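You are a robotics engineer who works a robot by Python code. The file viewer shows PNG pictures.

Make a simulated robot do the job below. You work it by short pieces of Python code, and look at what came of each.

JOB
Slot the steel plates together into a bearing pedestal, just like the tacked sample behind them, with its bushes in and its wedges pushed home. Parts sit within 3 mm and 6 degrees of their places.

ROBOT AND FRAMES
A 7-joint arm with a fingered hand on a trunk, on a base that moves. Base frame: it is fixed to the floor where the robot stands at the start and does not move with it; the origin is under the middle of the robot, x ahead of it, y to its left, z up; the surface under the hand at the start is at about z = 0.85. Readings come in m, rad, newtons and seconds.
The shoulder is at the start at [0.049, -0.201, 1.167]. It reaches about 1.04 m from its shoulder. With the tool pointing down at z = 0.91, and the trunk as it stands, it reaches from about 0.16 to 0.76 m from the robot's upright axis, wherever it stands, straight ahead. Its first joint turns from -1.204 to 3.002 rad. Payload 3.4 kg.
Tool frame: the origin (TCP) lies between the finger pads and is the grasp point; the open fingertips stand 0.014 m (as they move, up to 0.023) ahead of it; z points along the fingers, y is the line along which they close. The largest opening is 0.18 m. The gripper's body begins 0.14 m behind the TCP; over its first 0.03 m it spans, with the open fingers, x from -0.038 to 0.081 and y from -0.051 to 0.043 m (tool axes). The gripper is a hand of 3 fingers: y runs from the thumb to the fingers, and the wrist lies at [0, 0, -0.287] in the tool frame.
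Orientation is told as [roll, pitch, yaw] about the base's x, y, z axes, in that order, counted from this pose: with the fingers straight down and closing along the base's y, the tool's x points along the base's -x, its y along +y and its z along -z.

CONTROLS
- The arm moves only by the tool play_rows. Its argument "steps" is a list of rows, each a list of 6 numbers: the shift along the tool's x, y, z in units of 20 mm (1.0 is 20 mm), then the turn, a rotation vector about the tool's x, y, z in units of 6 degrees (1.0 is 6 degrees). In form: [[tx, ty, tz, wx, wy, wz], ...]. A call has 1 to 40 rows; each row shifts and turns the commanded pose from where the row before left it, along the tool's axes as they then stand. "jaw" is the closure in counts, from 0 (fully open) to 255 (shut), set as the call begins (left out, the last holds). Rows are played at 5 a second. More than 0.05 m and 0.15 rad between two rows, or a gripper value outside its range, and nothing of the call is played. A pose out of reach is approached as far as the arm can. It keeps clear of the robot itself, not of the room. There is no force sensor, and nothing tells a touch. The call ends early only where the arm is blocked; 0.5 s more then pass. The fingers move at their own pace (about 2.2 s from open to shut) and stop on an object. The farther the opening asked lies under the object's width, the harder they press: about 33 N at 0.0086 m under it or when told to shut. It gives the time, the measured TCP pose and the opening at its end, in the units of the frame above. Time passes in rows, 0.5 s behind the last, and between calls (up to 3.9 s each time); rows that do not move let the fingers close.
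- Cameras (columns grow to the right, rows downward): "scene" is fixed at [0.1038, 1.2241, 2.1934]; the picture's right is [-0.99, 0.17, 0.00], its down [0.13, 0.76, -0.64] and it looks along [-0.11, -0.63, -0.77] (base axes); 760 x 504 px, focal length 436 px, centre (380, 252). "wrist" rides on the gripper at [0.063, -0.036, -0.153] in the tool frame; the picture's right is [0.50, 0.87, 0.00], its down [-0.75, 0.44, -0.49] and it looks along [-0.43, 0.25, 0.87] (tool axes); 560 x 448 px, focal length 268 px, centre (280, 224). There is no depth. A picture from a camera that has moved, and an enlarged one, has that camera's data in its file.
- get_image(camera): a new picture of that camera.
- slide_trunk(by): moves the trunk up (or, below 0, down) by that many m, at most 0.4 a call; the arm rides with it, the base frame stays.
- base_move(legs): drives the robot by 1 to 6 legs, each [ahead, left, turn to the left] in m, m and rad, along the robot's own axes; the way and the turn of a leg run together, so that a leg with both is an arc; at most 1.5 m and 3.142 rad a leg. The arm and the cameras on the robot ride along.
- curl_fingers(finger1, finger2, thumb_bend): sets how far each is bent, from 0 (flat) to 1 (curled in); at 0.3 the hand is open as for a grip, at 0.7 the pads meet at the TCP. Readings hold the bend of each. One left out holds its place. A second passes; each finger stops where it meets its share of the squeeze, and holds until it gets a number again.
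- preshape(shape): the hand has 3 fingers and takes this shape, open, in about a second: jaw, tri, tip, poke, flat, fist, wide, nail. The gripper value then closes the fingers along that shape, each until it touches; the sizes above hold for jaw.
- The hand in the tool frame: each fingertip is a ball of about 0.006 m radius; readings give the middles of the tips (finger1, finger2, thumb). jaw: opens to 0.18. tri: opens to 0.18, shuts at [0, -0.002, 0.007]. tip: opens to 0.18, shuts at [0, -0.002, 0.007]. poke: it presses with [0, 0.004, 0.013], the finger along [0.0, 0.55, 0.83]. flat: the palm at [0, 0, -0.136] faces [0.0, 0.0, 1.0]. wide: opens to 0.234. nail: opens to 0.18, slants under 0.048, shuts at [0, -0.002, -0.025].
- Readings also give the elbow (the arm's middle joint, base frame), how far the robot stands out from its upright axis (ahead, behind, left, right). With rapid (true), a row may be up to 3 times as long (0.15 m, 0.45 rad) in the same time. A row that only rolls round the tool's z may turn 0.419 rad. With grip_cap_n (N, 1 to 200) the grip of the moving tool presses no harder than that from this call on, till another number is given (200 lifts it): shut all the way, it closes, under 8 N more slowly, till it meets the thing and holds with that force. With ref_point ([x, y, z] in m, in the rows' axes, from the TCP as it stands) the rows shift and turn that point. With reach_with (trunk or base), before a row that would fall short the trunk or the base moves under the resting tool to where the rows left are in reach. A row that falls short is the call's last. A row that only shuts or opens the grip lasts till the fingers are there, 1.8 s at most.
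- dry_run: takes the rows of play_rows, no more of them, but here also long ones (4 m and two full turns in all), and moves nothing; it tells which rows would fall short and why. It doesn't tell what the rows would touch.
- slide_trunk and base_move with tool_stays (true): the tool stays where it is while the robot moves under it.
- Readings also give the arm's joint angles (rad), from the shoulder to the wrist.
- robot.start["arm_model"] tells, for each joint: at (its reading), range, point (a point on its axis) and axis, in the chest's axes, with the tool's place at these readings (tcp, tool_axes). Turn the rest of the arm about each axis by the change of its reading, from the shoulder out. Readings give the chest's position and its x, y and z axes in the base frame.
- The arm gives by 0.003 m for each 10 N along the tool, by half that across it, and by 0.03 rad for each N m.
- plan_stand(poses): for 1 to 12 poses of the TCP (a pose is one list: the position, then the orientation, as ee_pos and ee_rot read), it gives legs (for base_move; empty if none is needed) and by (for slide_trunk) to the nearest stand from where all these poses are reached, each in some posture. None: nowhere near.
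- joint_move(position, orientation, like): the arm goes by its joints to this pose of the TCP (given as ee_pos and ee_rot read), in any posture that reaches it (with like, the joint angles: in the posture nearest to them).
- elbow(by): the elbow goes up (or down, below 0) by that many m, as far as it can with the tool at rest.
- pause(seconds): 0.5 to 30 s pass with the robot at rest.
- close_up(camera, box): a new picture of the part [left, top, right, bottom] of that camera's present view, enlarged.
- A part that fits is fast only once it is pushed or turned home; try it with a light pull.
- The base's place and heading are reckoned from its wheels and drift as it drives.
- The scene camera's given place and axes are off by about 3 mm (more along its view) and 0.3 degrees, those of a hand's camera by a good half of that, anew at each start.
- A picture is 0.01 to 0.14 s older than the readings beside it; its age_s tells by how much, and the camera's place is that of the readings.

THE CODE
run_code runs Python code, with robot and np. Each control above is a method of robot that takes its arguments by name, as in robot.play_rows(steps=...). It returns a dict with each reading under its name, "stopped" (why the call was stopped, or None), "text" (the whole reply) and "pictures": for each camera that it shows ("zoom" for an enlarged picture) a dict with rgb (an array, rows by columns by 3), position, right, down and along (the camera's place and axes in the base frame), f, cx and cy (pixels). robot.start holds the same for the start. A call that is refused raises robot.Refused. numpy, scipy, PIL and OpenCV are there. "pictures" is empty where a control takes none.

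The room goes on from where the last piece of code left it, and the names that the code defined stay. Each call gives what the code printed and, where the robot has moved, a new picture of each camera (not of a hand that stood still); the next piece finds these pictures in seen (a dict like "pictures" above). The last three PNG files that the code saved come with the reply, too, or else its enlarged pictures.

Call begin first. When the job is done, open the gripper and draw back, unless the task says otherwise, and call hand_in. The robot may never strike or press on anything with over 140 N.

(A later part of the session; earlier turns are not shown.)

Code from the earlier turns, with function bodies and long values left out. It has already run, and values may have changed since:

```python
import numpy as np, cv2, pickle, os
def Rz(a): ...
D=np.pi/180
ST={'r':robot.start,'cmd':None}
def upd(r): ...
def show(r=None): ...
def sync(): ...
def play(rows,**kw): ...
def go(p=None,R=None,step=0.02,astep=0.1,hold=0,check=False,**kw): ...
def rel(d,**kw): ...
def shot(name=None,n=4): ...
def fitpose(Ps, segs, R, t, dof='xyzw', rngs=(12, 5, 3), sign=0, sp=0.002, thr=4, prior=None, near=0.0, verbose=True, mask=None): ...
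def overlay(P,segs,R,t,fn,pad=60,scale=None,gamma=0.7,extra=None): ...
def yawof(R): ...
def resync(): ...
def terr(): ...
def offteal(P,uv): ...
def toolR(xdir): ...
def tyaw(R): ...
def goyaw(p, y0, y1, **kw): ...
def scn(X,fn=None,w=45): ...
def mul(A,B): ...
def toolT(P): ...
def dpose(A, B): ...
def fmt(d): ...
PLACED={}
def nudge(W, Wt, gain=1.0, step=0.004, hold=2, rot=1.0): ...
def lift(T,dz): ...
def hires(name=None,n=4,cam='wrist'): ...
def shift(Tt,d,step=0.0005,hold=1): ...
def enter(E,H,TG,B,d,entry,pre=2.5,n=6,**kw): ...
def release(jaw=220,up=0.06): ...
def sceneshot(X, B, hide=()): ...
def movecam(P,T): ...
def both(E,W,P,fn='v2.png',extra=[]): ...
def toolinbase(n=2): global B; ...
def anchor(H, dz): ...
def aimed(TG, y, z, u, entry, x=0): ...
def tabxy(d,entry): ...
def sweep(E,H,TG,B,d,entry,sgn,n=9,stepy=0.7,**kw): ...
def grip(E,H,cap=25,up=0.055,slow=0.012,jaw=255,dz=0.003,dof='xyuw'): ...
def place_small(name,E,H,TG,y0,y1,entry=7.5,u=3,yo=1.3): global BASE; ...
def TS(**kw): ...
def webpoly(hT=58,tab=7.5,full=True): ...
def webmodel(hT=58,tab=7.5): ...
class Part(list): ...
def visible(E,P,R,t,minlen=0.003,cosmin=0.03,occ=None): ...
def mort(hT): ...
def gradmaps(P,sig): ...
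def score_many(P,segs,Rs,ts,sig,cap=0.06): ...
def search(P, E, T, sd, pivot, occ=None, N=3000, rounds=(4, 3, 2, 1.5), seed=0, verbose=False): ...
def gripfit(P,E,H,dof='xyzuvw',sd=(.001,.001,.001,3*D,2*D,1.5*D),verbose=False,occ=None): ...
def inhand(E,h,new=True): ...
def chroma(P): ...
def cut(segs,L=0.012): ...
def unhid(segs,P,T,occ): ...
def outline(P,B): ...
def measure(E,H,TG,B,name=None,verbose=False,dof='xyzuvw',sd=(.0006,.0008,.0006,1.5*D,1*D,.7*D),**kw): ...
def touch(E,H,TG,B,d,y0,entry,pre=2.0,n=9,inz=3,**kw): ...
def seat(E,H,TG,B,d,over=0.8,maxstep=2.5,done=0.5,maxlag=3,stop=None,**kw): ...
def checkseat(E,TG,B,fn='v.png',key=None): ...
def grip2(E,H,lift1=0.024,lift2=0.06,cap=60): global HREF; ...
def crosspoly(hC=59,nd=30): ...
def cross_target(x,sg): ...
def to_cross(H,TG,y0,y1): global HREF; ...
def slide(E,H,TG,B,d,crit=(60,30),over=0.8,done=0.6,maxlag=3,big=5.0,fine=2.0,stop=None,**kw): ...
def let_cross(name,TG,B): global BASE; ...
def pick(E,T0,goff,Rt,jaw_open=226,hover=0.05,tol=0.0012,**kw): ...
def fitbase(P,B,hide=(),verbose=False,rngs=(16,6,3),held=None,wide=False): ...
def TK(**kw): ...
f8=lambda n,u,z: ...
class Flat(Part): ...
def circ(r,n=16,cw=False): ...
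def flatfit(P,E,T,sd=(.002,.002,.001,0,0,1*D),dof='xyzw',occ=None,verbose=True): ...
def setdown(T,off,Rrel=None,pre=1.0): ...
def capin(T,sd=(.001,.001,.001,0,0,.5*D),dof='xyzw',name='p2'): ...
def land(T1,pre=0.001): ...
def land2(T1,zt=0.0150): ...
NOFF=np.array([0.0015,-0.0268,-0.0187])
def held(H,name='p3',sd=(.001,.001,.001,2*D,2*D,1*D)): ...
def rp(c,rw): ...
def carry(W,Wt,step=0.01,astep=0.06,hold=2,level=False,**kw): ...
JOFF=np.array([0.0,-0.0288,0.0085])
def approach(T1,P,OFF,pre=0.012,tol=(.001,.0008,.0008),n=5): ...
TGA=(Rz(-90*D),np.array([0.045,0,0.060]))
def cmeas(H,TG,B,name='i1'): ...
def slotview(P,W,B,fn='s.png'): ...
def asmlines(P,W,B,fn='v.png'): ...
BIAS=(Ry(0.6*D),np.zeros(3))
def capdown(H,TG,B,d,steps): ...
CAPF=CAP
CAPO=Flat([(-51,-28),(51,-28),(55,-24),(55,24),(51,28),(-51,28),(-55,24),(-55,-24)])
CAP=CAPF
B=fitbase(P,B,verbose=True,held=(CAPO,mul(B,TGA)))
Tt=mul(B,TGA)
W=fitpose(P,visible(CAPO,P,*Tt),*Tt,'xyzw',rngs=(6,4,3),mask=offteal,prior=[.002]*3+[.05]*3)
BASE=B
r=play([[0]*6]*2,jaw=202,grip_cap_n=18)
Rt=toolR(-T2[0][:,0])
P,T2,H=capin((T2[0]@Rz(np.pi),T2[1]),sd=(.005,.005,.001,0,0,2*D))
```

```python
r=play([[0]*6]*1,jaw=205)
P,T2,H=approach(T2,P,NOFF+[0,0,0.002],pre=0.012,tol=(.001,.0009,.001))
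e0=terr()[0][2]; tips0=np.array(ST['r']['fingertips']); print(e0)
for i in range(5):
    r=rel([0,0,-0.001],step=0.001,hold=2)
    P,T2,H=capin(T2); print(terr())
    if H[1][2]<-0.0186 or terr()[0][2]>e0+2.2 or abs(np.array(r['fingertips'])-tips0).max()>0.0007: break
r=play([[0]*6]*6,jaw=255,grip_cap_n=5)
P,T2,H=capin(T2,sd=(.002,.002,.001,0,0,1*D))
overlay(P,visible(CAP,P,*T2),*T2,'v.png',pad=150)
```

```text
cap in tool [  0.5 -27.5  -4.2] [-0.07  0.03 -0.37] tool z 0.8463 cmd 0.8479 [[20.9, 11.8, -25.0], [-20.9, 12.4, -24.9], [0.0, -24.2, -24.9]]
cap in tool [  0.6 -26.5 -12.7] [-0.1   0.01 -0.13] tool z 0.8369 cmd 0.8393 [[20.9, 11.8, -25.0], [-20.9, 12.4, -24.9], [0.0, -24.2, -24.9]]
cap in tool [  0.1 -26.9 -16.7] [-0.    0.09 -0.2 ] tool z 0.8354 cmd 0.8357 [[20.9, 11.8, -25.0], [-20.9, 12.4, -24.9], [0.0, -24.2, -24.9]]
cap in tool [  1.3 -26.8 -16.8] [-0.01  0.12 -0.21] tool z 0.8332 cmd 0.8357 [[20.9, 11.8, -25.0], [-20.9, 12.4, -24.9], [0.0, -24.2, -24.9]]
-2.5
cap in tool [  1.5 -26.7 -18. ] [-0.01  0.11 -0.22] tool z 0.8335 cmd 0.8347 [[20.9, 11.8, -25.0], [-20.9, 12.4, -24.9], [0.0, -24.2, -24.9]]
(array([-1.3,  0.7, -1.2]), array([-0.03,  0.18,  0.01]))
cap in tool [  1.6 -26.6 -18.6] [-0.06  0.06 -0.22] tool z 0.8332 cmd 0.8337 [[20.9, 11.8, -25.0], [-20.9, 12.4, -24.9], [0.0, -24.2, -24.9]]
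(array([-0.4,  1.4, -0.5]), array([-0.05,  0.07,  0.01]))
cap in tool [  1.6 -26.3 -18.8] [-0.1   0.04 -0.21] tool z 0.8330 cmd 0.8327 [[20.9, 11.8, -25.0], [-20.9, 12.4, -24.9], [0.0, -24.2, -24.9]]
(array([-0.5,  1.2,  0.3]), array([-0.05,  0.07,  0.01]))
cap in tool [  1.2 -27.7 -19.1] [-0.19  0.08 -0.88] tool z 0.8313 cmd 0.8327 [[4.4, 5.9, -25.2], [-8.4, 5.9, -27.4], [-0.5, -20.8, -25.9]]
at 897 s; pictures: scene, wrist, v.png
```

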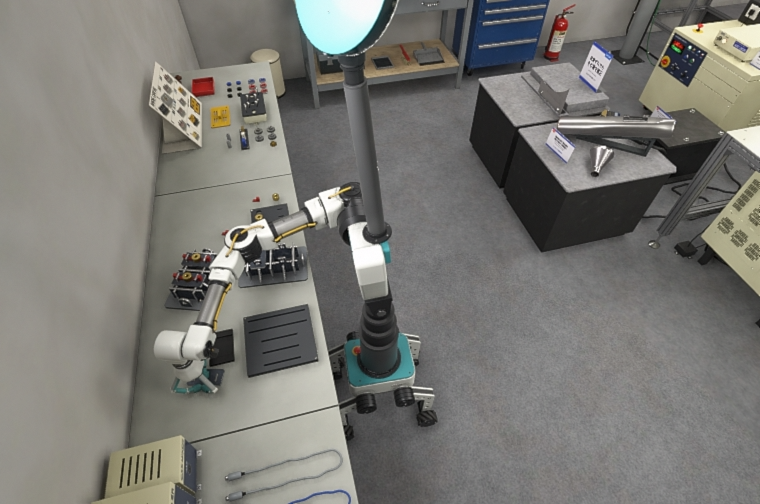

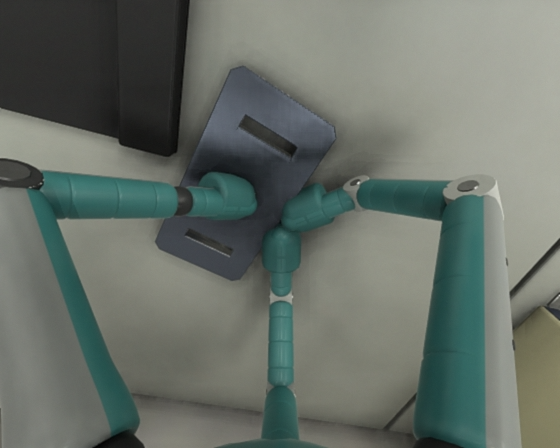

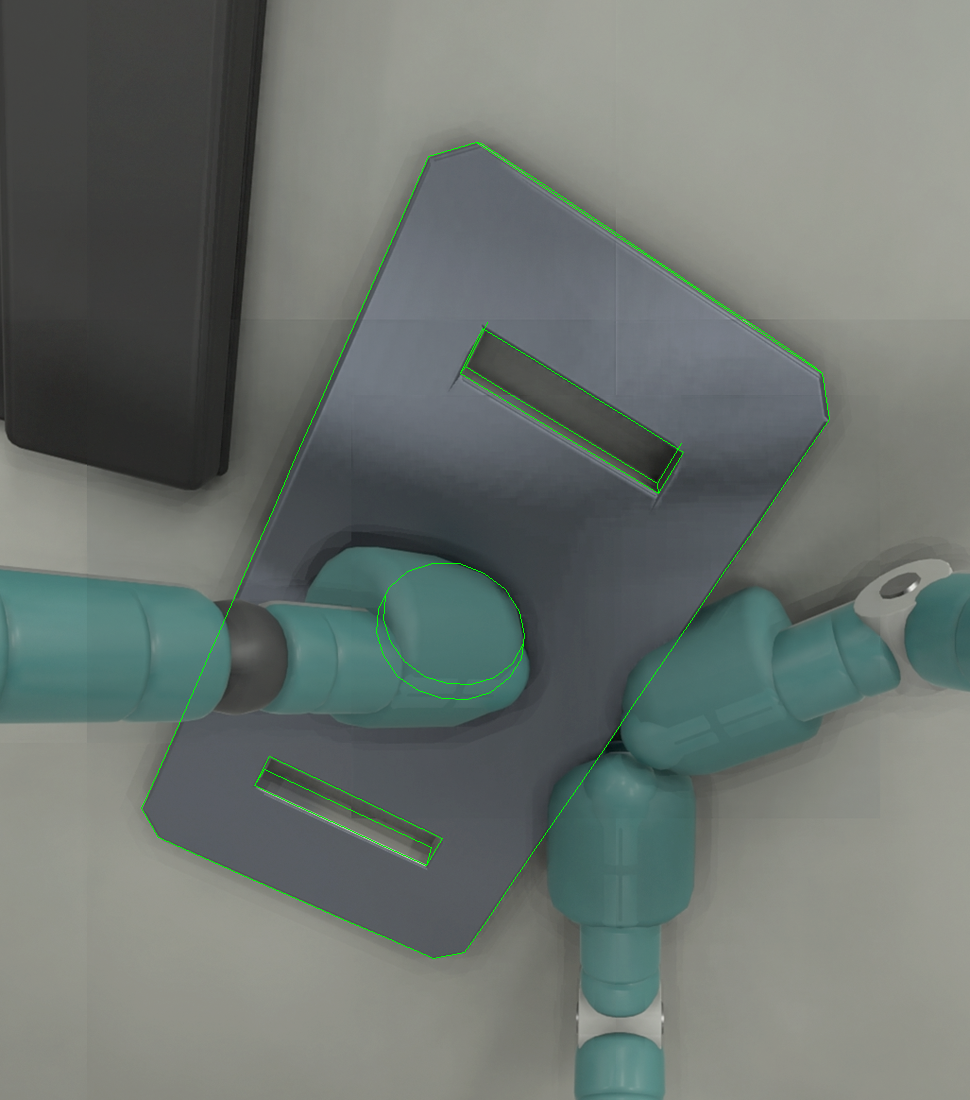

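```python
r=rel([0,0,-0.001],step=0.001,hold=1)
r=play([[0]*6]*4,jaw=255,grip_cap_n=11)
r=play([[0]*6]*4,jaw=255,grip_cap_n=18)
P,T2,H=held(H)
r=rel([0,0,0.007],step=0.002,hold=2)
P,T2,H=held(H,sd=(.002,.002,.002,3*D,2*D,1*D))
r=rel([0,0.002,0.006],step=0.002,hold=2)
P,T2,H=held(H,sd=(.002,.002,.002,3*D,2*D,1*D))
r=rel([0,0.002,0.008],step=0.002,hold=2)
P,T2,H=held(H,sd=(.002,.002,.002,3*D,2*D,1*D))
overlay(P,visible(CAP,P,*T2),*T2,'v.png',pad=150)
z=scn(T2[1],'s.png',30)
```

```text
held [  1.1 -27.8 -18.4] [ 0.12  0.7  -1.27] at [0.5557 0.543  0.8497] [[3.3, 4.6, -24.8], [-6.8, 4.7, -27.2], [-0.5, -20.8, -25.9]]
held [  1.6 -29.  -15. ] [-2.33  0.22 -1.73] at [0.5558 0.5405 0.8509] [[2.9, 3.7, -25.3], [-6.8, 4.2, -26.3], [0.2, -19.1, -26.6]]
held [  1.5 -28.8 -14.7] [-3.64  1.66 -2.31] at [0.5562 0.5455 0.8563] [[1.9, 3.7, -26.0], [-6.8, 4.2, -26.3], [0.2, -19.1, -26.6]]
held [  1.4 -28.9 -14.2] [-3.47  2.36 -1.77] at [0.5557 0.5458 0.8656] [[3.4, 3.9, -26.4], [-5.8, 4.3, -25.6], [0.2, -19.1, -26.6]]
at 905 s; pictures: scene, wrist, v.png, s.png
```

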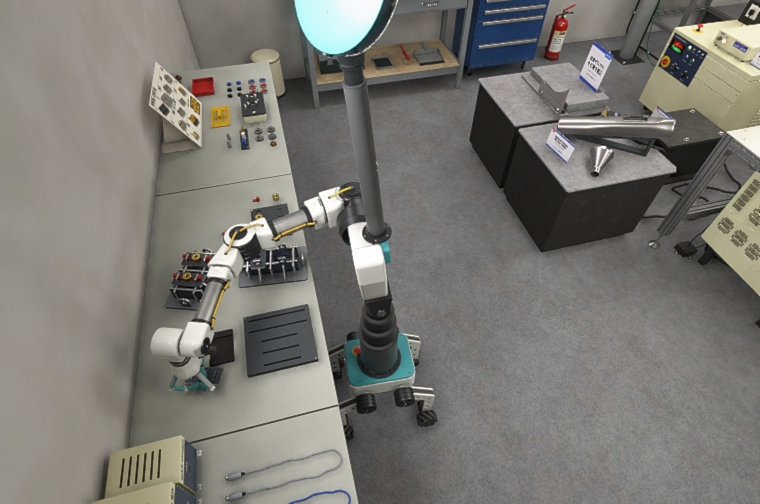

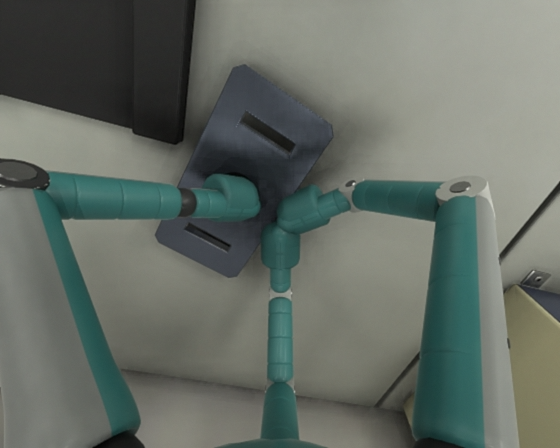

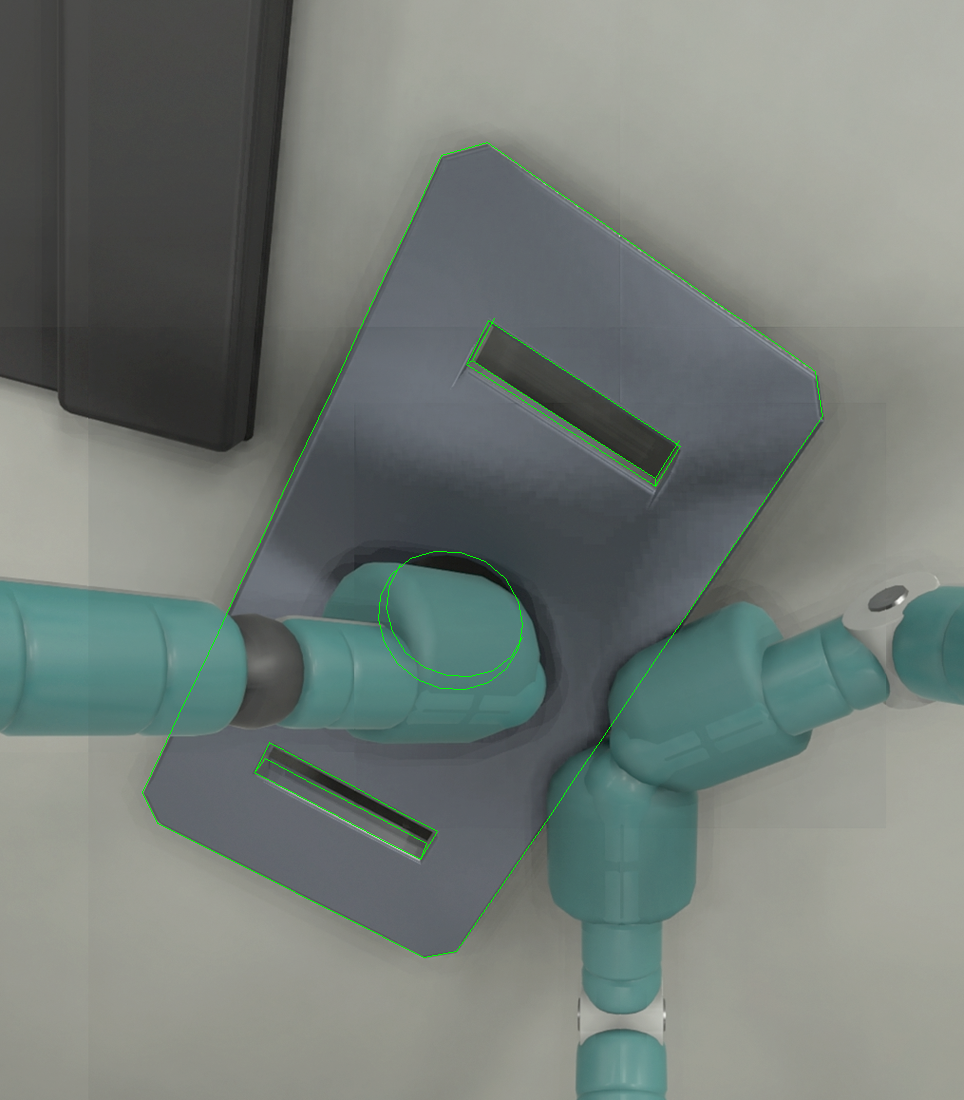

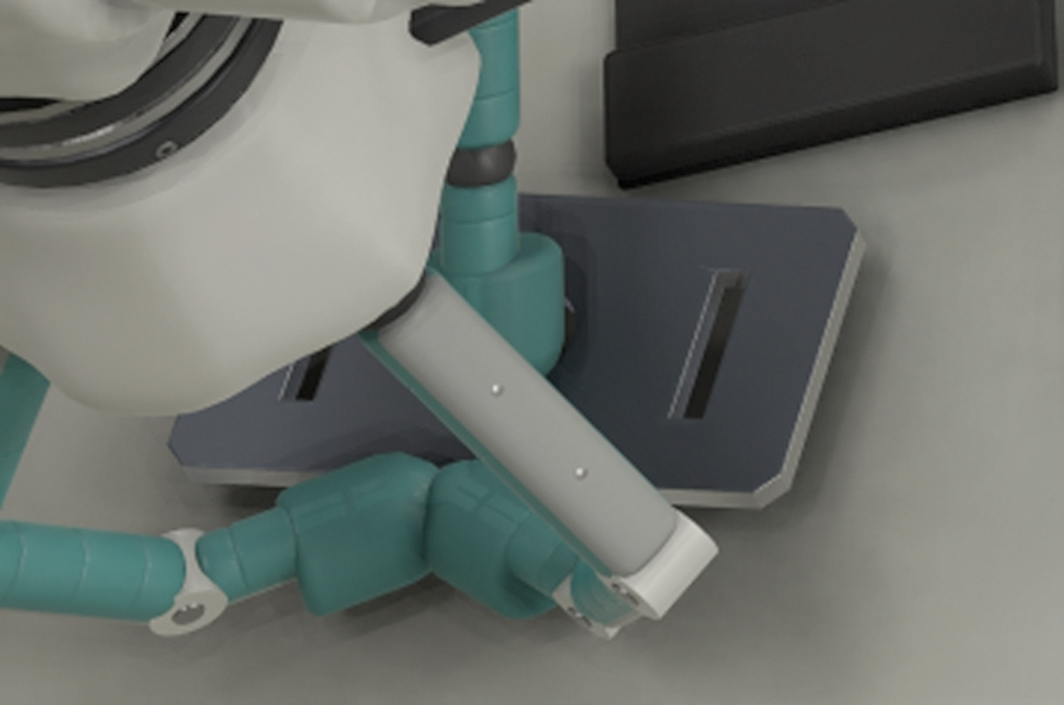

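```python
REST2=(Rz(95*D),np.array([0.5115,0.4445,0.8618]))
r=rel([0,0,0.009],step=0.002,hold=1)
P,T2,H=held(H); ST['TT']=toolT(P)
r=carry(T2,lift(REST2,0.012),step=0.007,astep=0.05); show()
P,T2,H=held(H)
print(fmt(dpose(T2,REST2)))
overlay(P,visible(CAP,P,*T2),*T2,'v.png',pad=150)
z=scn([0.51,0.45,0.858],'s.png',35)
```

```text
held [  1.4 -28.8 -14.7] [-0.98  2.51 -1.63] at [0.5558 0.5452 0.874 ] [[2.9, 4.5, -25.2], [-5.8, 4.3, -25.6], [0.2, -19.1, -26.6]]
t 911.8 pos [0.5387 0.4472 0.86  ] rpy° [ -0.11   0.   -83.31] w 0.0141 q [ 1.64  0.18 -1.6   1.59  1.54 -1.54  1.3 ]  
held [  0.7 -28.5 -15.1] [ 0.51  3.06 -1.79] at [0.5103 0.4444 0.8744] [[1.2, 5.1, -24.9], [-5.8, 4.9, -25.4], [-0.3, -18.3, -26.7]]
mm [ 0.    1.21 12.65] deg [ 0.61  2.91 -0.12]
at 912 s; pictures: scene, wrist, v.png, s.png
```

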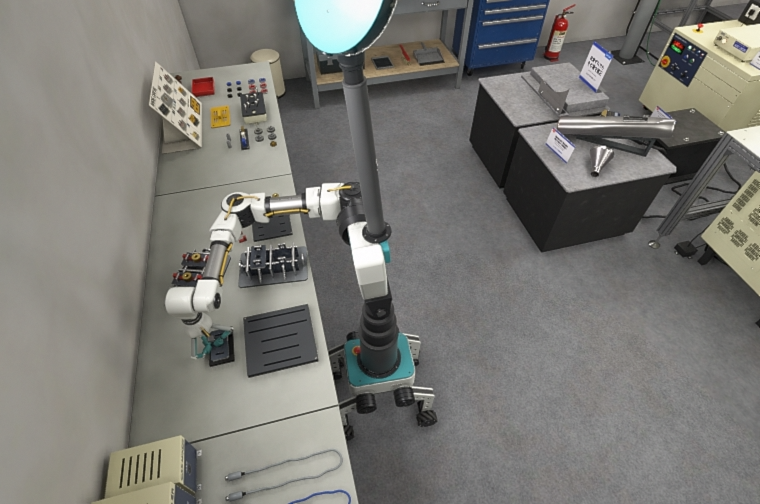

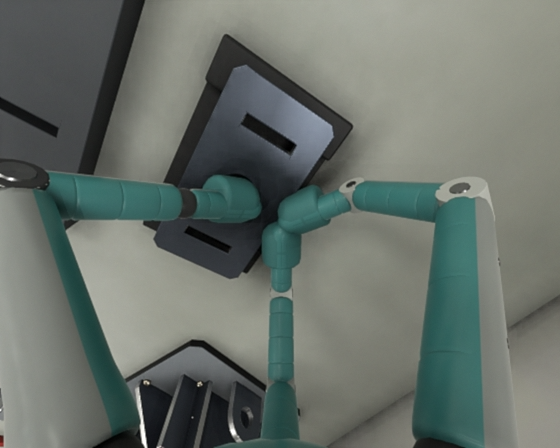

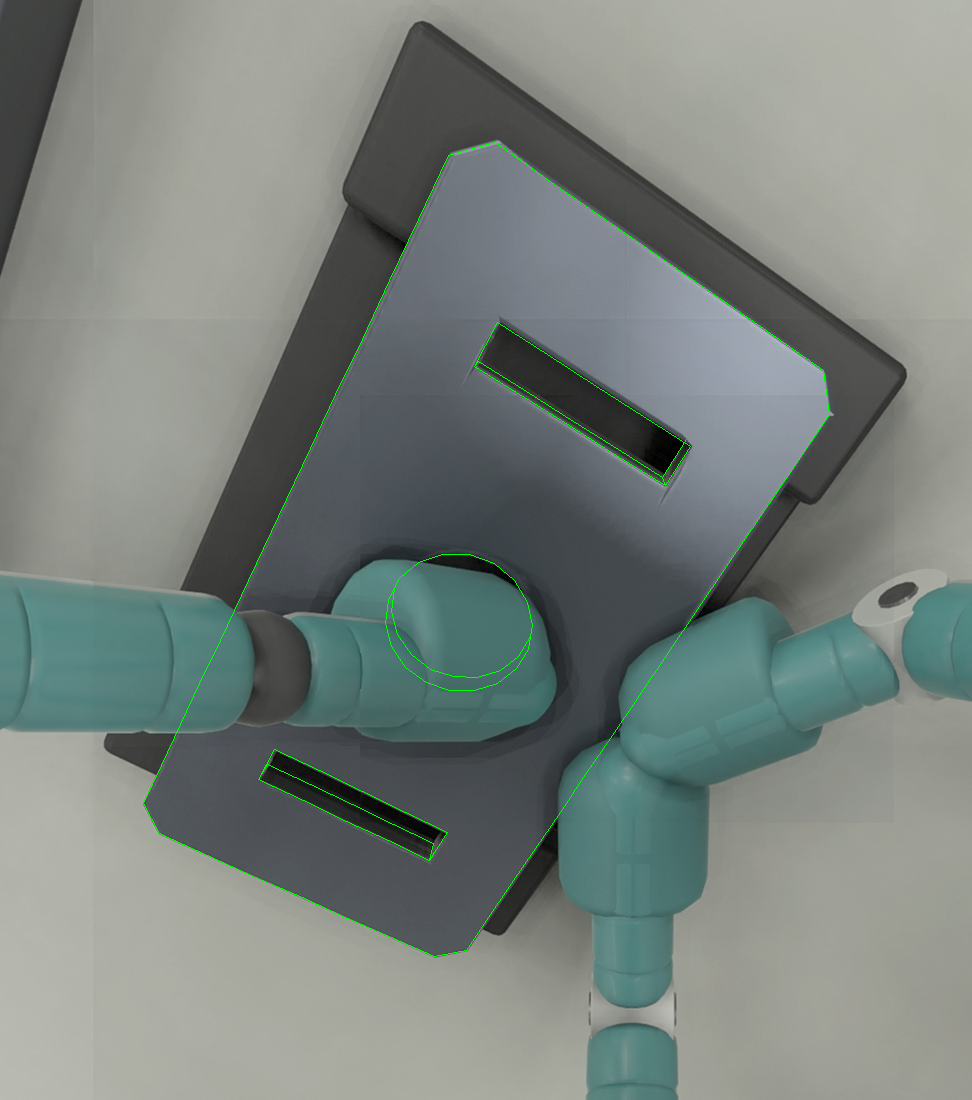

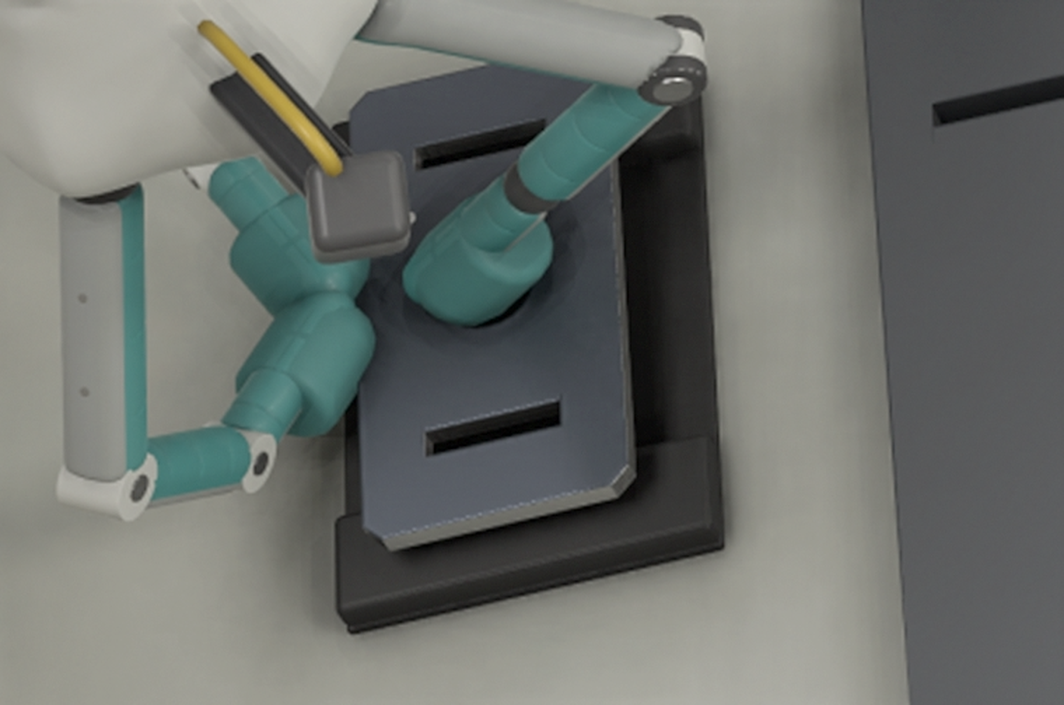

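```python
r=rel([0.001,0,-0.008],step=0.002,hold=2)
P,T2,H=held(H); print(terr())
r=rel([0,0,-(T2[1][2]-0.8618)-0.0005],step=0.001,hold=2)
P,T2,H=held(H,sd=(.001,.001,.001,2*D,3*D,1*D)); print(terr())
r=play([[0]*6]*3,jaw=205)
r=rel([0,0,0.02],step=0.004); r=rel([0,0,0.035],step=0.01)
r=upd(robot.preshape(shape='jaw')); r=play([[0]*6]*3,jaw=190)
P,T2,H=capin((Rz(yawof(T2[0])*D),np.array([*T2[1][:2],0.8618])),sd=(.002,.002,.001,0,0,1*D)); print(T2[1],yawof(T2[0]))
P,T2,H=approach(T2,P,JOFF)
overlay(P,visible(CAP,P,*T2),*T2,'v.png',pad=150)
```

```text
held [  0.7 -27.9 -18. ] [ 7.75  2.9  -1.54] at [0.5142 0.4449 0.8684] [[2.0, 6.8, -24.4], [-6.4, 6.3, -25.3], [0.3, -16.8, -27.5]]
(array([ 1. ,  1. , -1.1]), array([-0.01,  0.11, -0.02]))
held [  0.8 -28.2 -16.3] [ 2.26  0.58 -1.47] at [0.5134 0.4453 0.863 ] [[1.7, 4.4, -25.7], [-6.4, 4.9, -25.9], [0.2, -18.3, -26.9]]
(array([ 0.9, -0.2,  0.6]), array([-0.  , -0.  ,  0.09]))
cap in tool [  0.1 -26.9  39. ] [ 0.19  0.01 -1.42] tool z 0.9011 cmd 0.9014 [[26.0, 14.9, 7.0], [-25.4, 13.5, 7.0], [-0.5, -29.2, 7.3]]
[0.5134 0.444  0.8622] 95.35560568965401
cap in tool [  2.  -29.2  20.3] [ 0.03  0.23 -0.13] tool z 0.8837 cmd 0.8827 [[26.0, 14.9, 7.0], [-24.8, 14.1, 6.7], [-0.5, -29.2, 7.3]]
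cap in tool [ -0.2 -30.2  11.2] [ 0.03  0.14 -0.21] tool z 0.8737 cmd 0.8749 [[26.0, 14.9, 7.0], [-24.8, 14.1, 6.7], [-0.5, -29.2, 7.3]]
cap in tool [ -1.1 -29.2   8.4] [ 0.12  0.15 -0.2 ] tool z 0.8716 cmd 0.8724 [[26.0, 14.9, 7.0], [-24.8, 14.1, 6.7], [-0.5, -29.2, 7.3]]
cap in tool [  0.3 -28.9   9.2] [ 0.03  0.12 -0.21] tool z 0.8724 cmd 0.8725 [[26.0, 14.9, 7.0], [-24.8, 14.1, 6.7], [-0.5, -29.2, 7.3]]
at 928 s; pictures: scene, wrist, v.png
```

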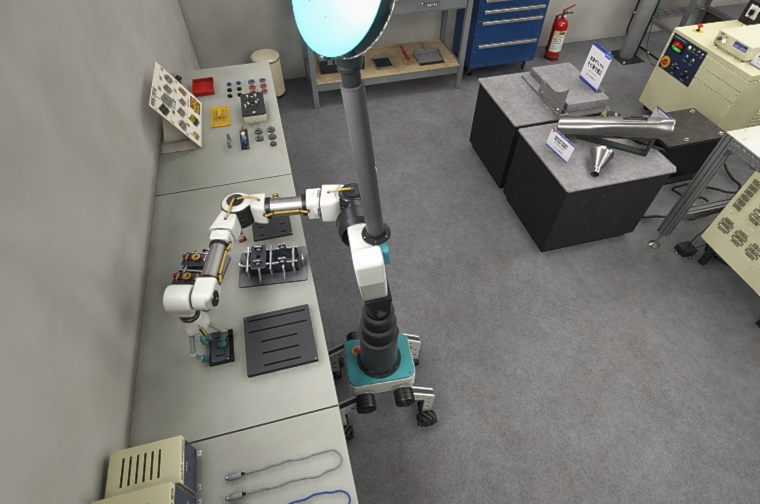

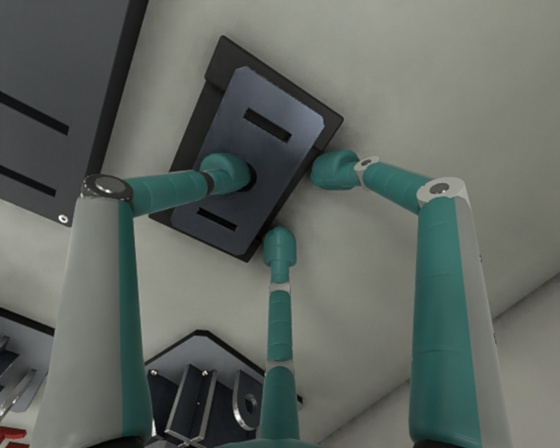

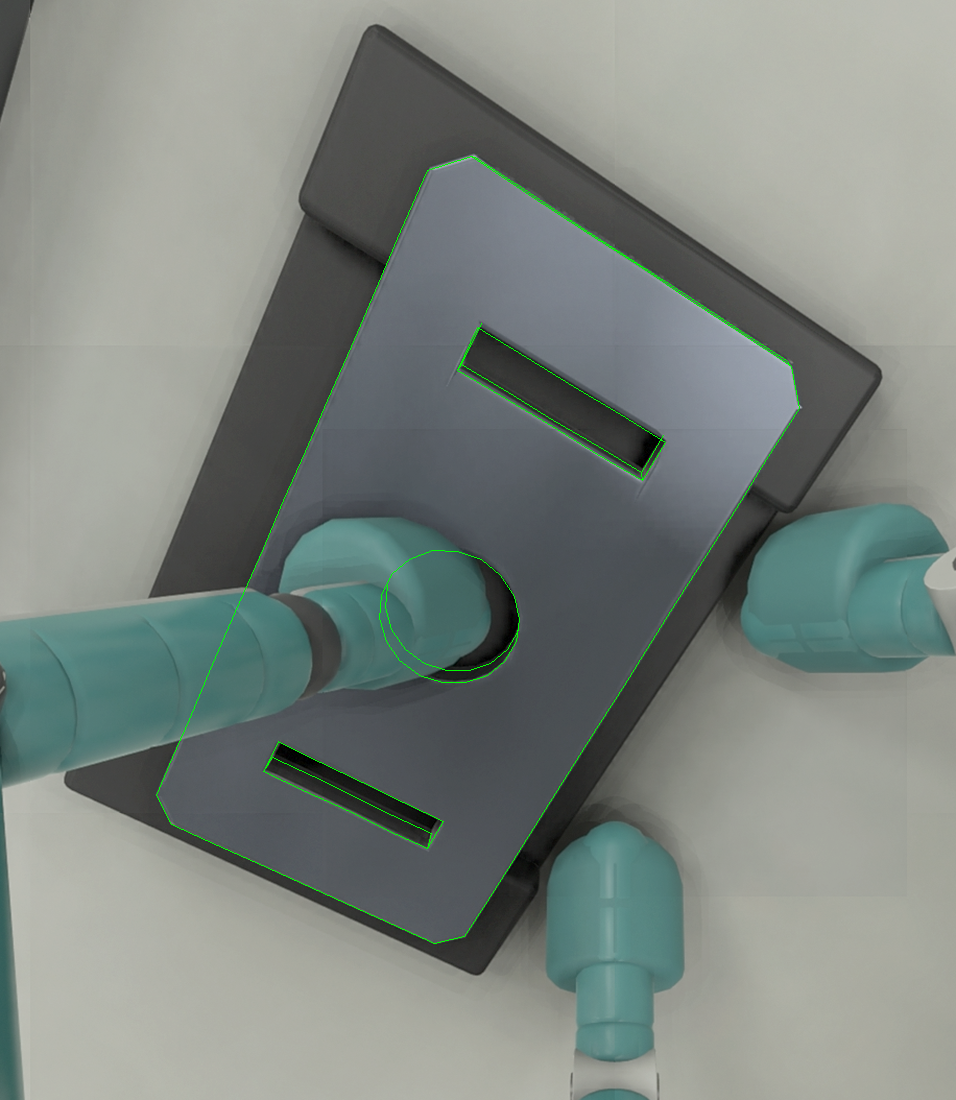

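```python
r=rel([0,0,-0.0007],step=0.001)
r=play([[0]*6]*7,jaw=255,grip_cap_n=6)
r=play([[0]*6]*4,jaw=255,grip_cap_n=25)
P,T2,H=held(H,sd=(.002,.003,.001,2*D,1*D,1*D))
r=rel([0,0,0.012],step=0.003,hold=2)
P,T2,H=held(H)
r=rel([0,0,0.02],step=0.005,hold=4)
P,T2,H=held(H)
overlay(P,visible(CAP,P,*T2),*T2,'v.png',pad=150)
```

```text
held [ -1.3 -27.8   8. ] [-0.24  0.75 -1.29] at [0.5141 0.4436 0.861 ] [[2.3, 4.4, 7.7], [-3.6, 4.3, 5.2], [-0.1, -20.4, 5.7]]
held [ -1.3 -27.8   8.3] [-1.02  1.81 -1.21] at [0.5145 0.443  0.8752] [[2.3, 4.4, 7.7], [-3.6, 4.3, 5.2], [-0.1, -20.4, 5.7]]
held [ -1.3 -27.8   8.2] [-1.08  1.72 -1.22] at [0.5139 0.4423 0.8951] [[2.3, 4.4, 7.7], [-3.6, 4.3, 5.2], [-0.1, -20.4, 5.7]]
at 937 s; pictures: scene, wrist, v.png
```

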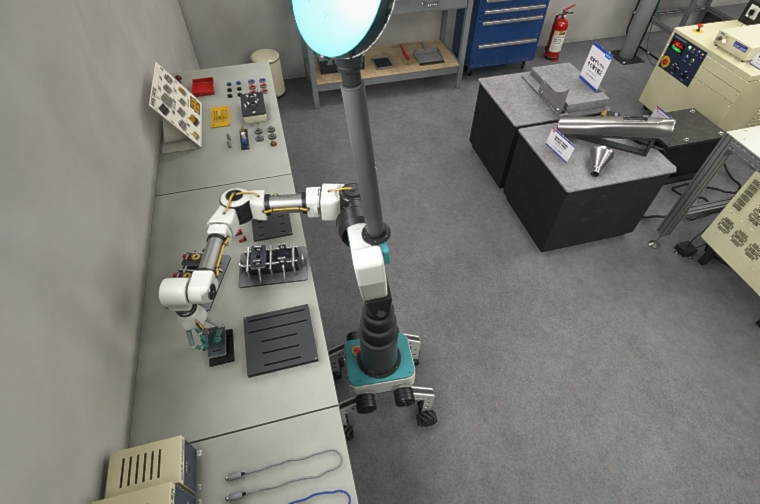

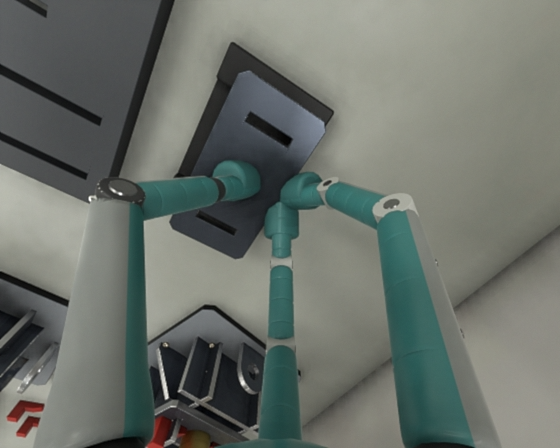

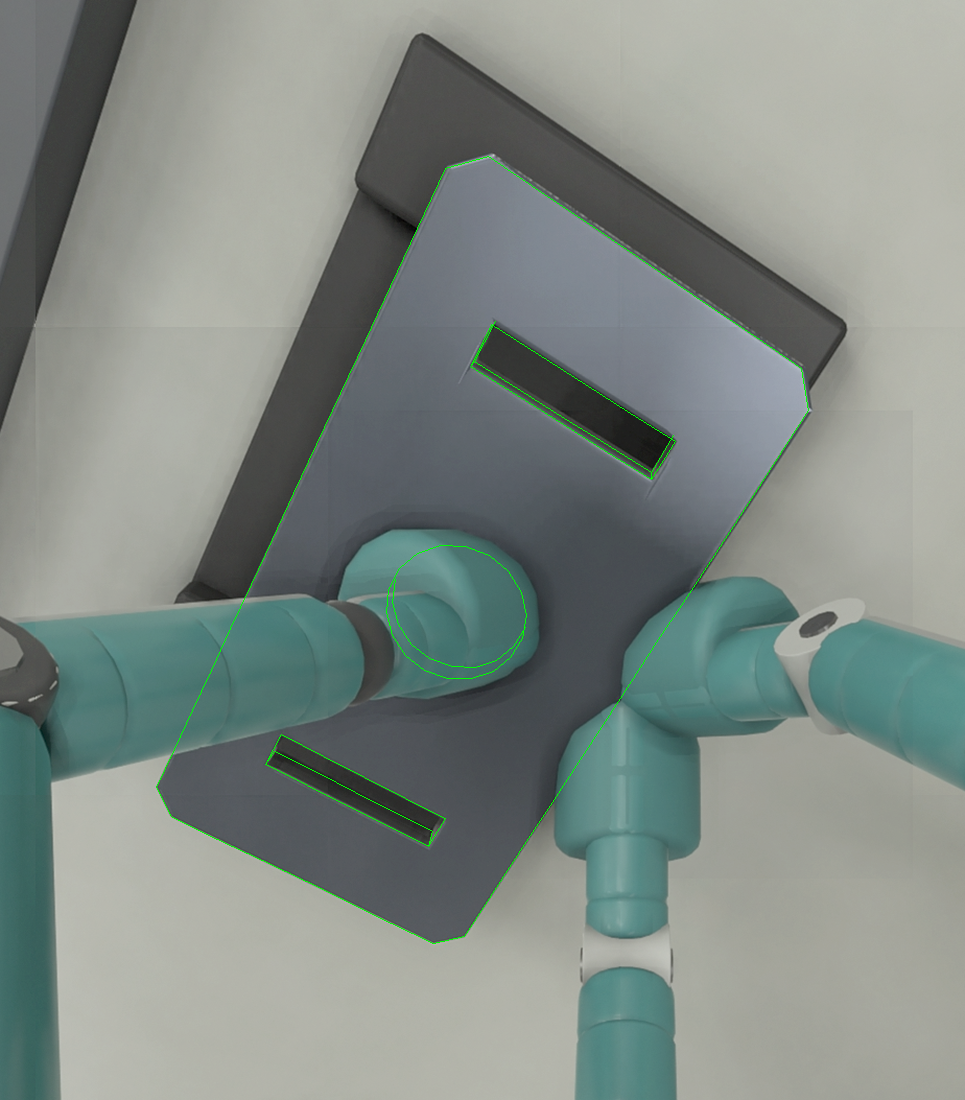

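```python
r=rel([0,0,0.088],step=0.012,hold=1)
r=upd(robot.base_move(legs=[[-0.2,0,0]])); sync(); show(); print(r['robot x, y, heading'])
P,T2,H=held(H); ST['TT']=toolT(P)
TGB=(Rz(90*D),np.array([-0.045,0,0.060]))
r=carry(T2,lift(mul(BASE,TGB),0.058),step=0.02,astep=0.06); show()
P,T2,H=held(H)
B=fitbase(P,BASE,verbose=True,held=(CAP,T2),wide=True)
print(B[1],yawof(B[0]),fmt(dpose(T2,mul(B,TGB))))
asmlines(P,T2,B)
```

```text
t 940.1 pos [0.34   0.4456 0.9933] rpy° [  0.34   0.   -84.45] w 0.0182 q [ 1.82  0.17 -1.46  1.55  1.71 -1.71  1.31]  
[-0.2462, 0.3525, 0.001]
held [ -1.3 -27.7   8.5] [-1.42  1.97 -1.24] at [0.3141 0.4425 0.9834] [[2.3, 4.4, 7.7], [-3.6, 4.3, 5.2], [-0.1, -20.4, 5.7]]
t 944.1 pos [0.3111 0.1244 0.9839] rpy° [  0.34   0.29 -90.36] w 0.0182 q [ 1.76  0.92 -1.4   1.99  1.72 -1.76  1.1 ]  
held [ -0.9 -27.6   8.1] [-1.56  2.04 -1.35] at [0.2836 0.1236 0.975 ] [[2.3, 4.4, 7.7], [-3.6, 4.3, 5.2], [-0.1, -20.4, 5.7]]
search 0.751 [ 0.1 -0.6 -0.4] [ 0.  -0.1  0. ]
fit d(mm) [-0.15  0.09 -0.01] turn° [ 0.17  0.18 -0.08] n [175, 124] inl 0.88 med 0.26
[0.3273 0.1203 0.8571] -1.919577220132603 mm [ 2.28 -0.73 57.68] deg [-2.08  1.83  0.12]
at 944 s; pictures: scene, wrist, v.png
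```

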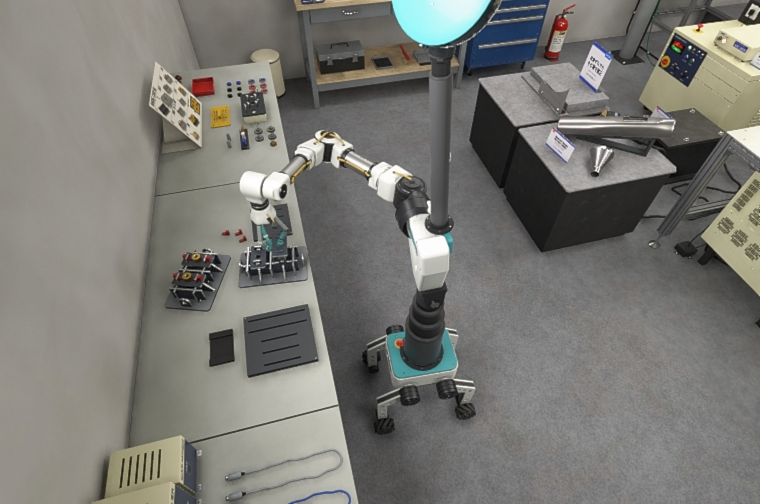

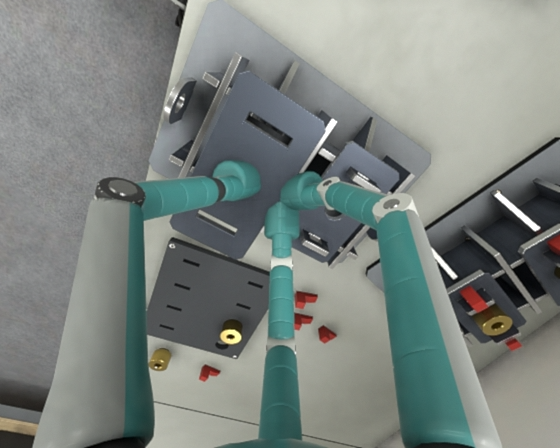

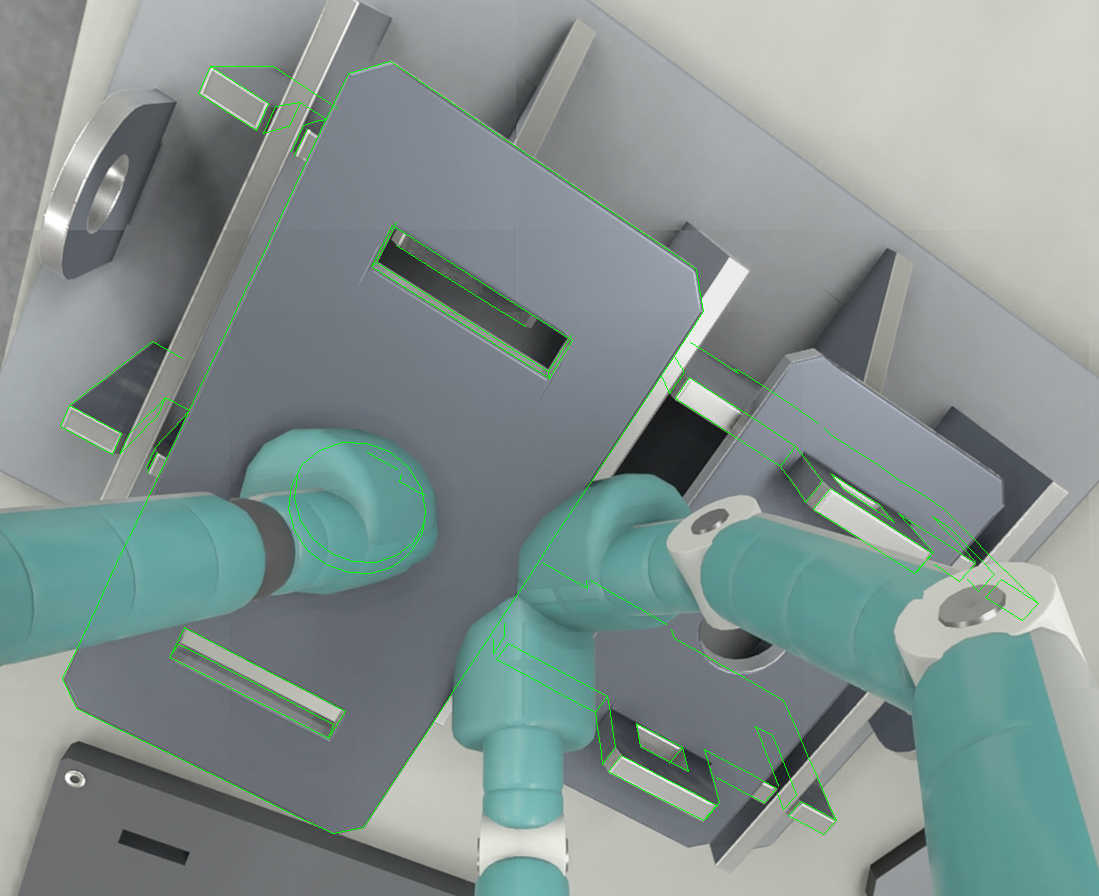

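```python
BASE=B; ST['TT']=toolT(P)
nudge(T2,mul(mul(B,lift(TGB,0.037)),BIAS),step=0.005)
P,H,W,B,d=cmeas(H,TGB,B)
nudge(W,mul(mul(B,lift(TGB,0.028)),BIAS),step=0.003)
P,H,W,B,d=cmeas(H,TGB,B)
Tt=mul(B,TGB)
shift(Tt,[-d[0][0]*.8,-d[0][1]*.8,25.3-d[0][2]],step=0.001,hold=2)
P,H,W,B,d=cmeas(H,TGB,B)
asmlines(P,W,B); slotview(P,W,B)
```

```text
held [ -1.3 -27.6   8.8] [-1.69  2.25 -1.19] at [0.2831 0.1206 0.9536] [[2.3, 4.4, 7.7], [-3.6, 4.3, 5.2], [-0.1, -20.4, 5.7]]
   part-seat mm [-0.28 -0.48 35.56] deg [-0.06  1.    0.  ] terr [ 3.1  0.3 -2.1]
held [ -1.3 -27.6   8.8] [-1.69  2.33 -1.15] at [0.2817 0.1205 0.9468] [[2.3, 4.4, 7.7], [-3.6, 4.3, 5.2], [-0.1, -20.4, 5.7]]
   part-seat mm [-0.62  0.57 28.25] deg [-0.27  0.54  0.03] terr [ 3.1 -0.5 -1.5]
held [ -1.3 -27.6   8.9] [-1.75  2.32 -1.18] at [0.2828 0.1208 0.9417] [[2.3, 4.4, 7.7], [-3.6, 4.3, 5.2], [-0.1, -20.4, 5.7]]
   part-seat mm [-0.2   0.23 25.05] deg [-0.29  0.5   0.02] terr [ 2.1  0.2 -2.8]
at 948 s; pictures: scene, wrist, v.png, s.png
```

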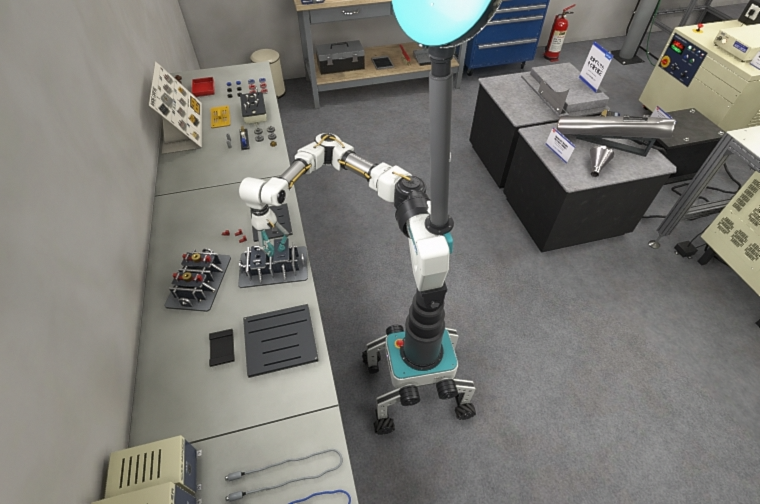

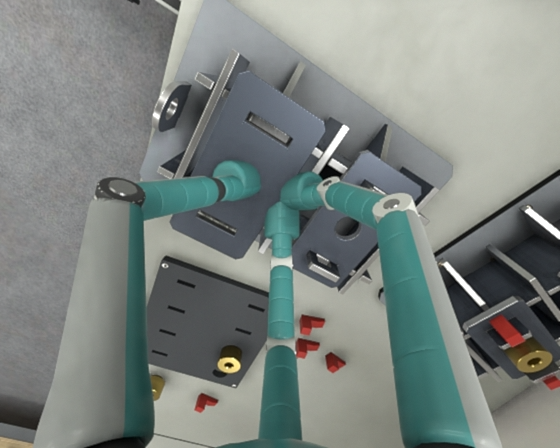

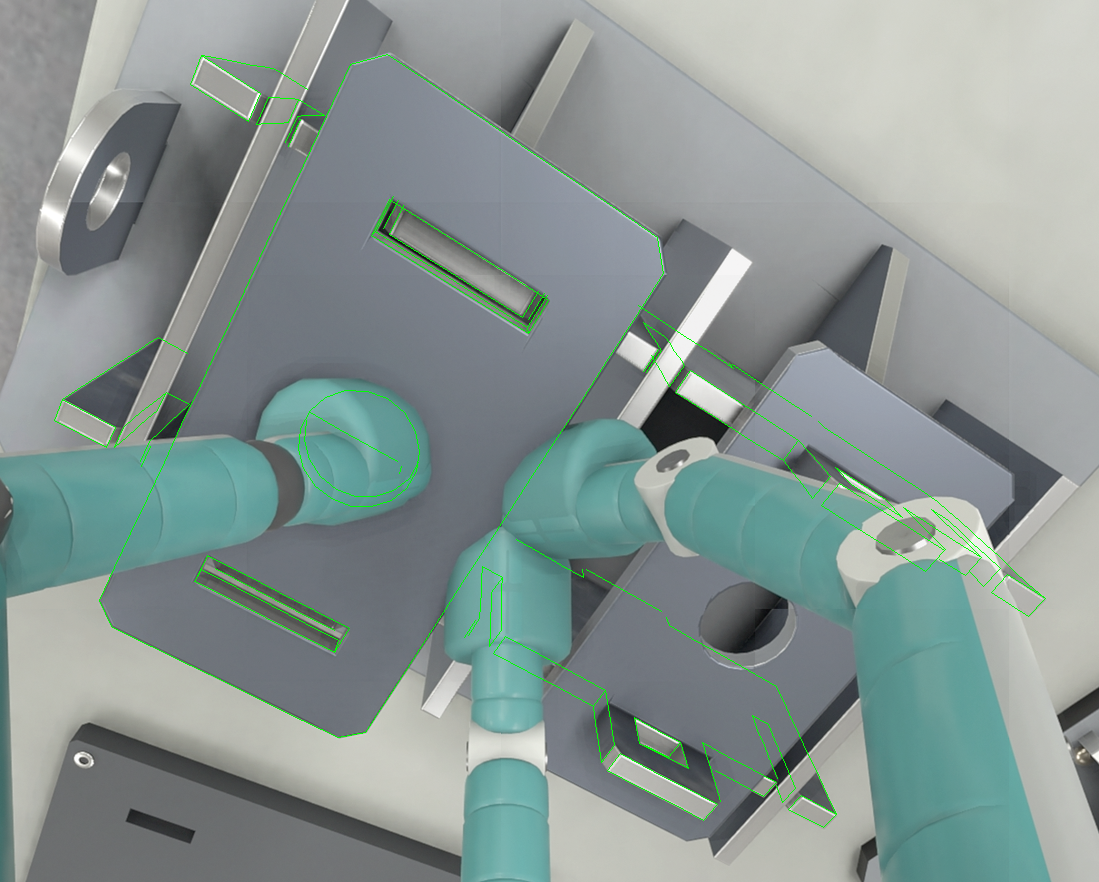

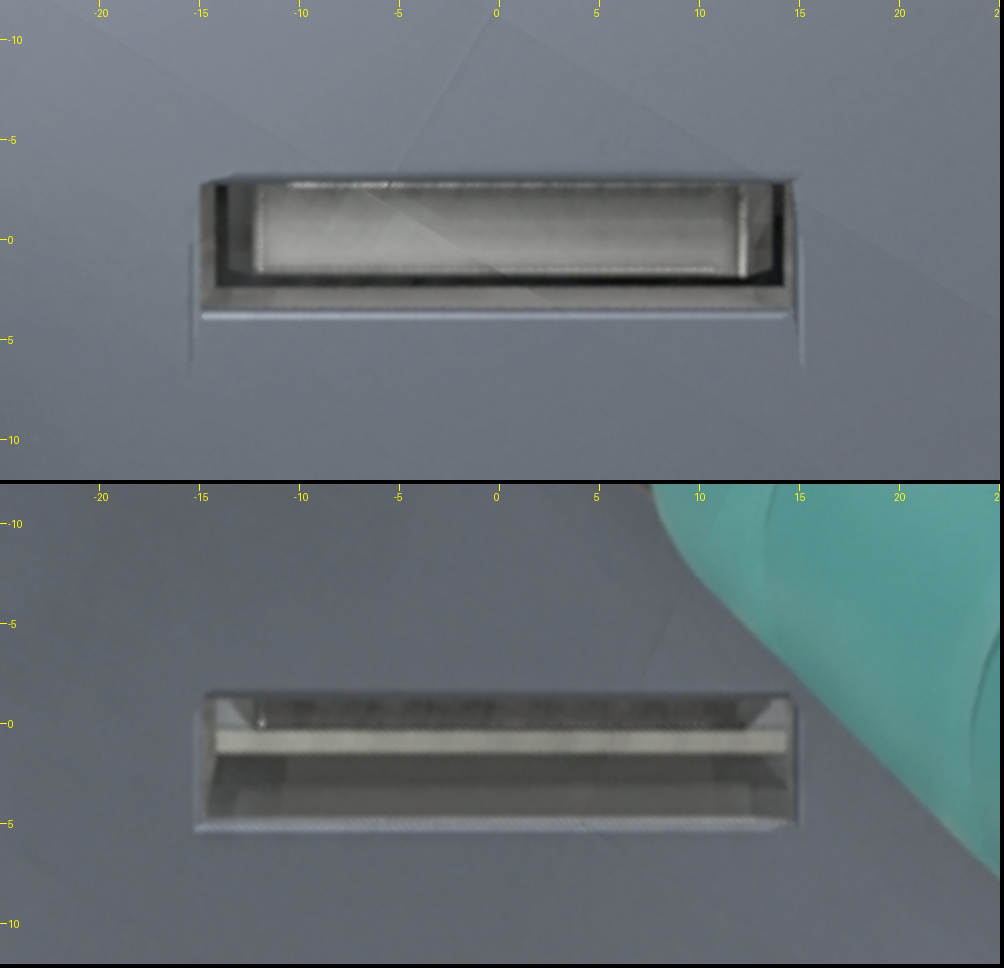

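```python
CAP=CAPO
def capdown(H,TG,B,d,steps):
    for s in steps:
        z0=d[0][2]; Tt=mul(B,TG); s=min(s,z0+0.5)
        shift(Tt,[-d[0][0]*.3,-d[0][1]*.5,-s],step=0.0012,hold=2)
        P,H,W,B,d=cmeas(H,TG,B)
        if d[0][2]<0.6: print('down'); break
        if z0-d[0][2]<0.25*s or abs(d[1]).max()>3.0: print('stuck?'); break
    return P,H,W,B,d
P,H,W,B,d=capdown(H,TGB,B,d,[2.5,2.5,3,4,5,4,3,2])
asmlines(P,W,B); z=scn(W[1],'z.png',30)
```

```text
held [ -1.3 -27.6   8.8] [-1.68  2.44 -1.14] at [0.2838 0.1216 0.94  ] [[2.3, 4.4, 7.7], [-3.6, 4.3, 5.2], [-0.1, -20.4, 5.7]]
   part-seat mm [ 1.04 -0.36 23.09] deg [-0.22  0.65  0.06] terr [ 3.2  1.5 -2.9]
held [ -1.3 -27.6   8.8] [-1.72  2.33 -1.12] at [0.283  0.1206 0.9386] [[2.3, 4.4, 7.7], [-3.6, 4.3, 5.2], [-0.1, -20.4, 5.7]]
   part-seat mm [ 0.23  0.14 19.83] deg [-0.26  0.55  0.07] terr [ 2.2 -0.6 -2.9]
held [ -1.3 -27.7   8.7] [-1.48  3.88 -1.18] at [0.2836 0.1203 0.936 ] [[2.3, 4.4, 7.7], [-3.5, 3.7, 5.6], [-0.1, -20.4, 5.7]]
   part-seat mm [ 0.11 -0.31 17.84] deg [0.04 2.03 0.06] terr [ 3.6  1.2 -2.7]
held [ -1.3 -27.7   8.9] [-1.86  2.18 -1.09] at [0.283  0.1221 0.9292] [[2.3, 4.4, 7.7], [-3.4, 5.1, 6.1], [-0.1, -20.4, 5.7]]
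   part-seat mm [ 0.19  0.16 13.25] deg [-0.35  0.35  0.09] terr [ 2.6  0.7 -2. ]
held [ -1.3 -27.4   8.7] [-1.65  2.48 -1.17] at [0.2836 0.1208 0.9253] [[2.3, 4.4, 7.7], [-3.4, 5.1, 6.1], [-0.1, -20.4, 5.7]]
   part-seat mm [-0.31  0.48  8.51] deg [-0.18  0.65  0.04] terr [ 1.3  0.6 -2.3]
held [ -1.1 -27.6   8.7] [-1.81  1.73 -1.12] at [0.2821 0.123  0.9223] [[2.3, 4.4, 7.7], [-3.4, 5.1, 6.1], [-0.1, -20.4, 5.7]]
   part-seat mm [ 0.35 -0.12  5.1 ] deg [-0.29 -0.17  0.09] terr [ 2.3  0.1 -2.2]
held [ -1.3 -27.5   8.4] [-1.87  1.91 -1.25] at [0.2832 0.1218 0.9199] [[2.3, 4.4, 7.7], [-3.4, 5.1, 6.1], [-0.1, -20.4, 5.7]]
   part-seat mm [0.22 0.09 2.77] deg [-0.35  0.02 -0.04] terr [ 1.8  2.2 -0.2]
held [ -1.4 -27.5   8.6] [-1.66  2.32 -1.2 ] at [0.282  0.1229 0.9175] [[2.3, 4.4, 7.7], [-3.4, 5.1, 6.1], [-0.1, -20.4, 5.7]]
   part-seat mm [0.16 0.26 0.22] deg [-0.15  0.42  0.02] terr [ 3.7  2.6 -0.8]
down
at 958 s; pictures: scene, wrist, v.png, z.png
```

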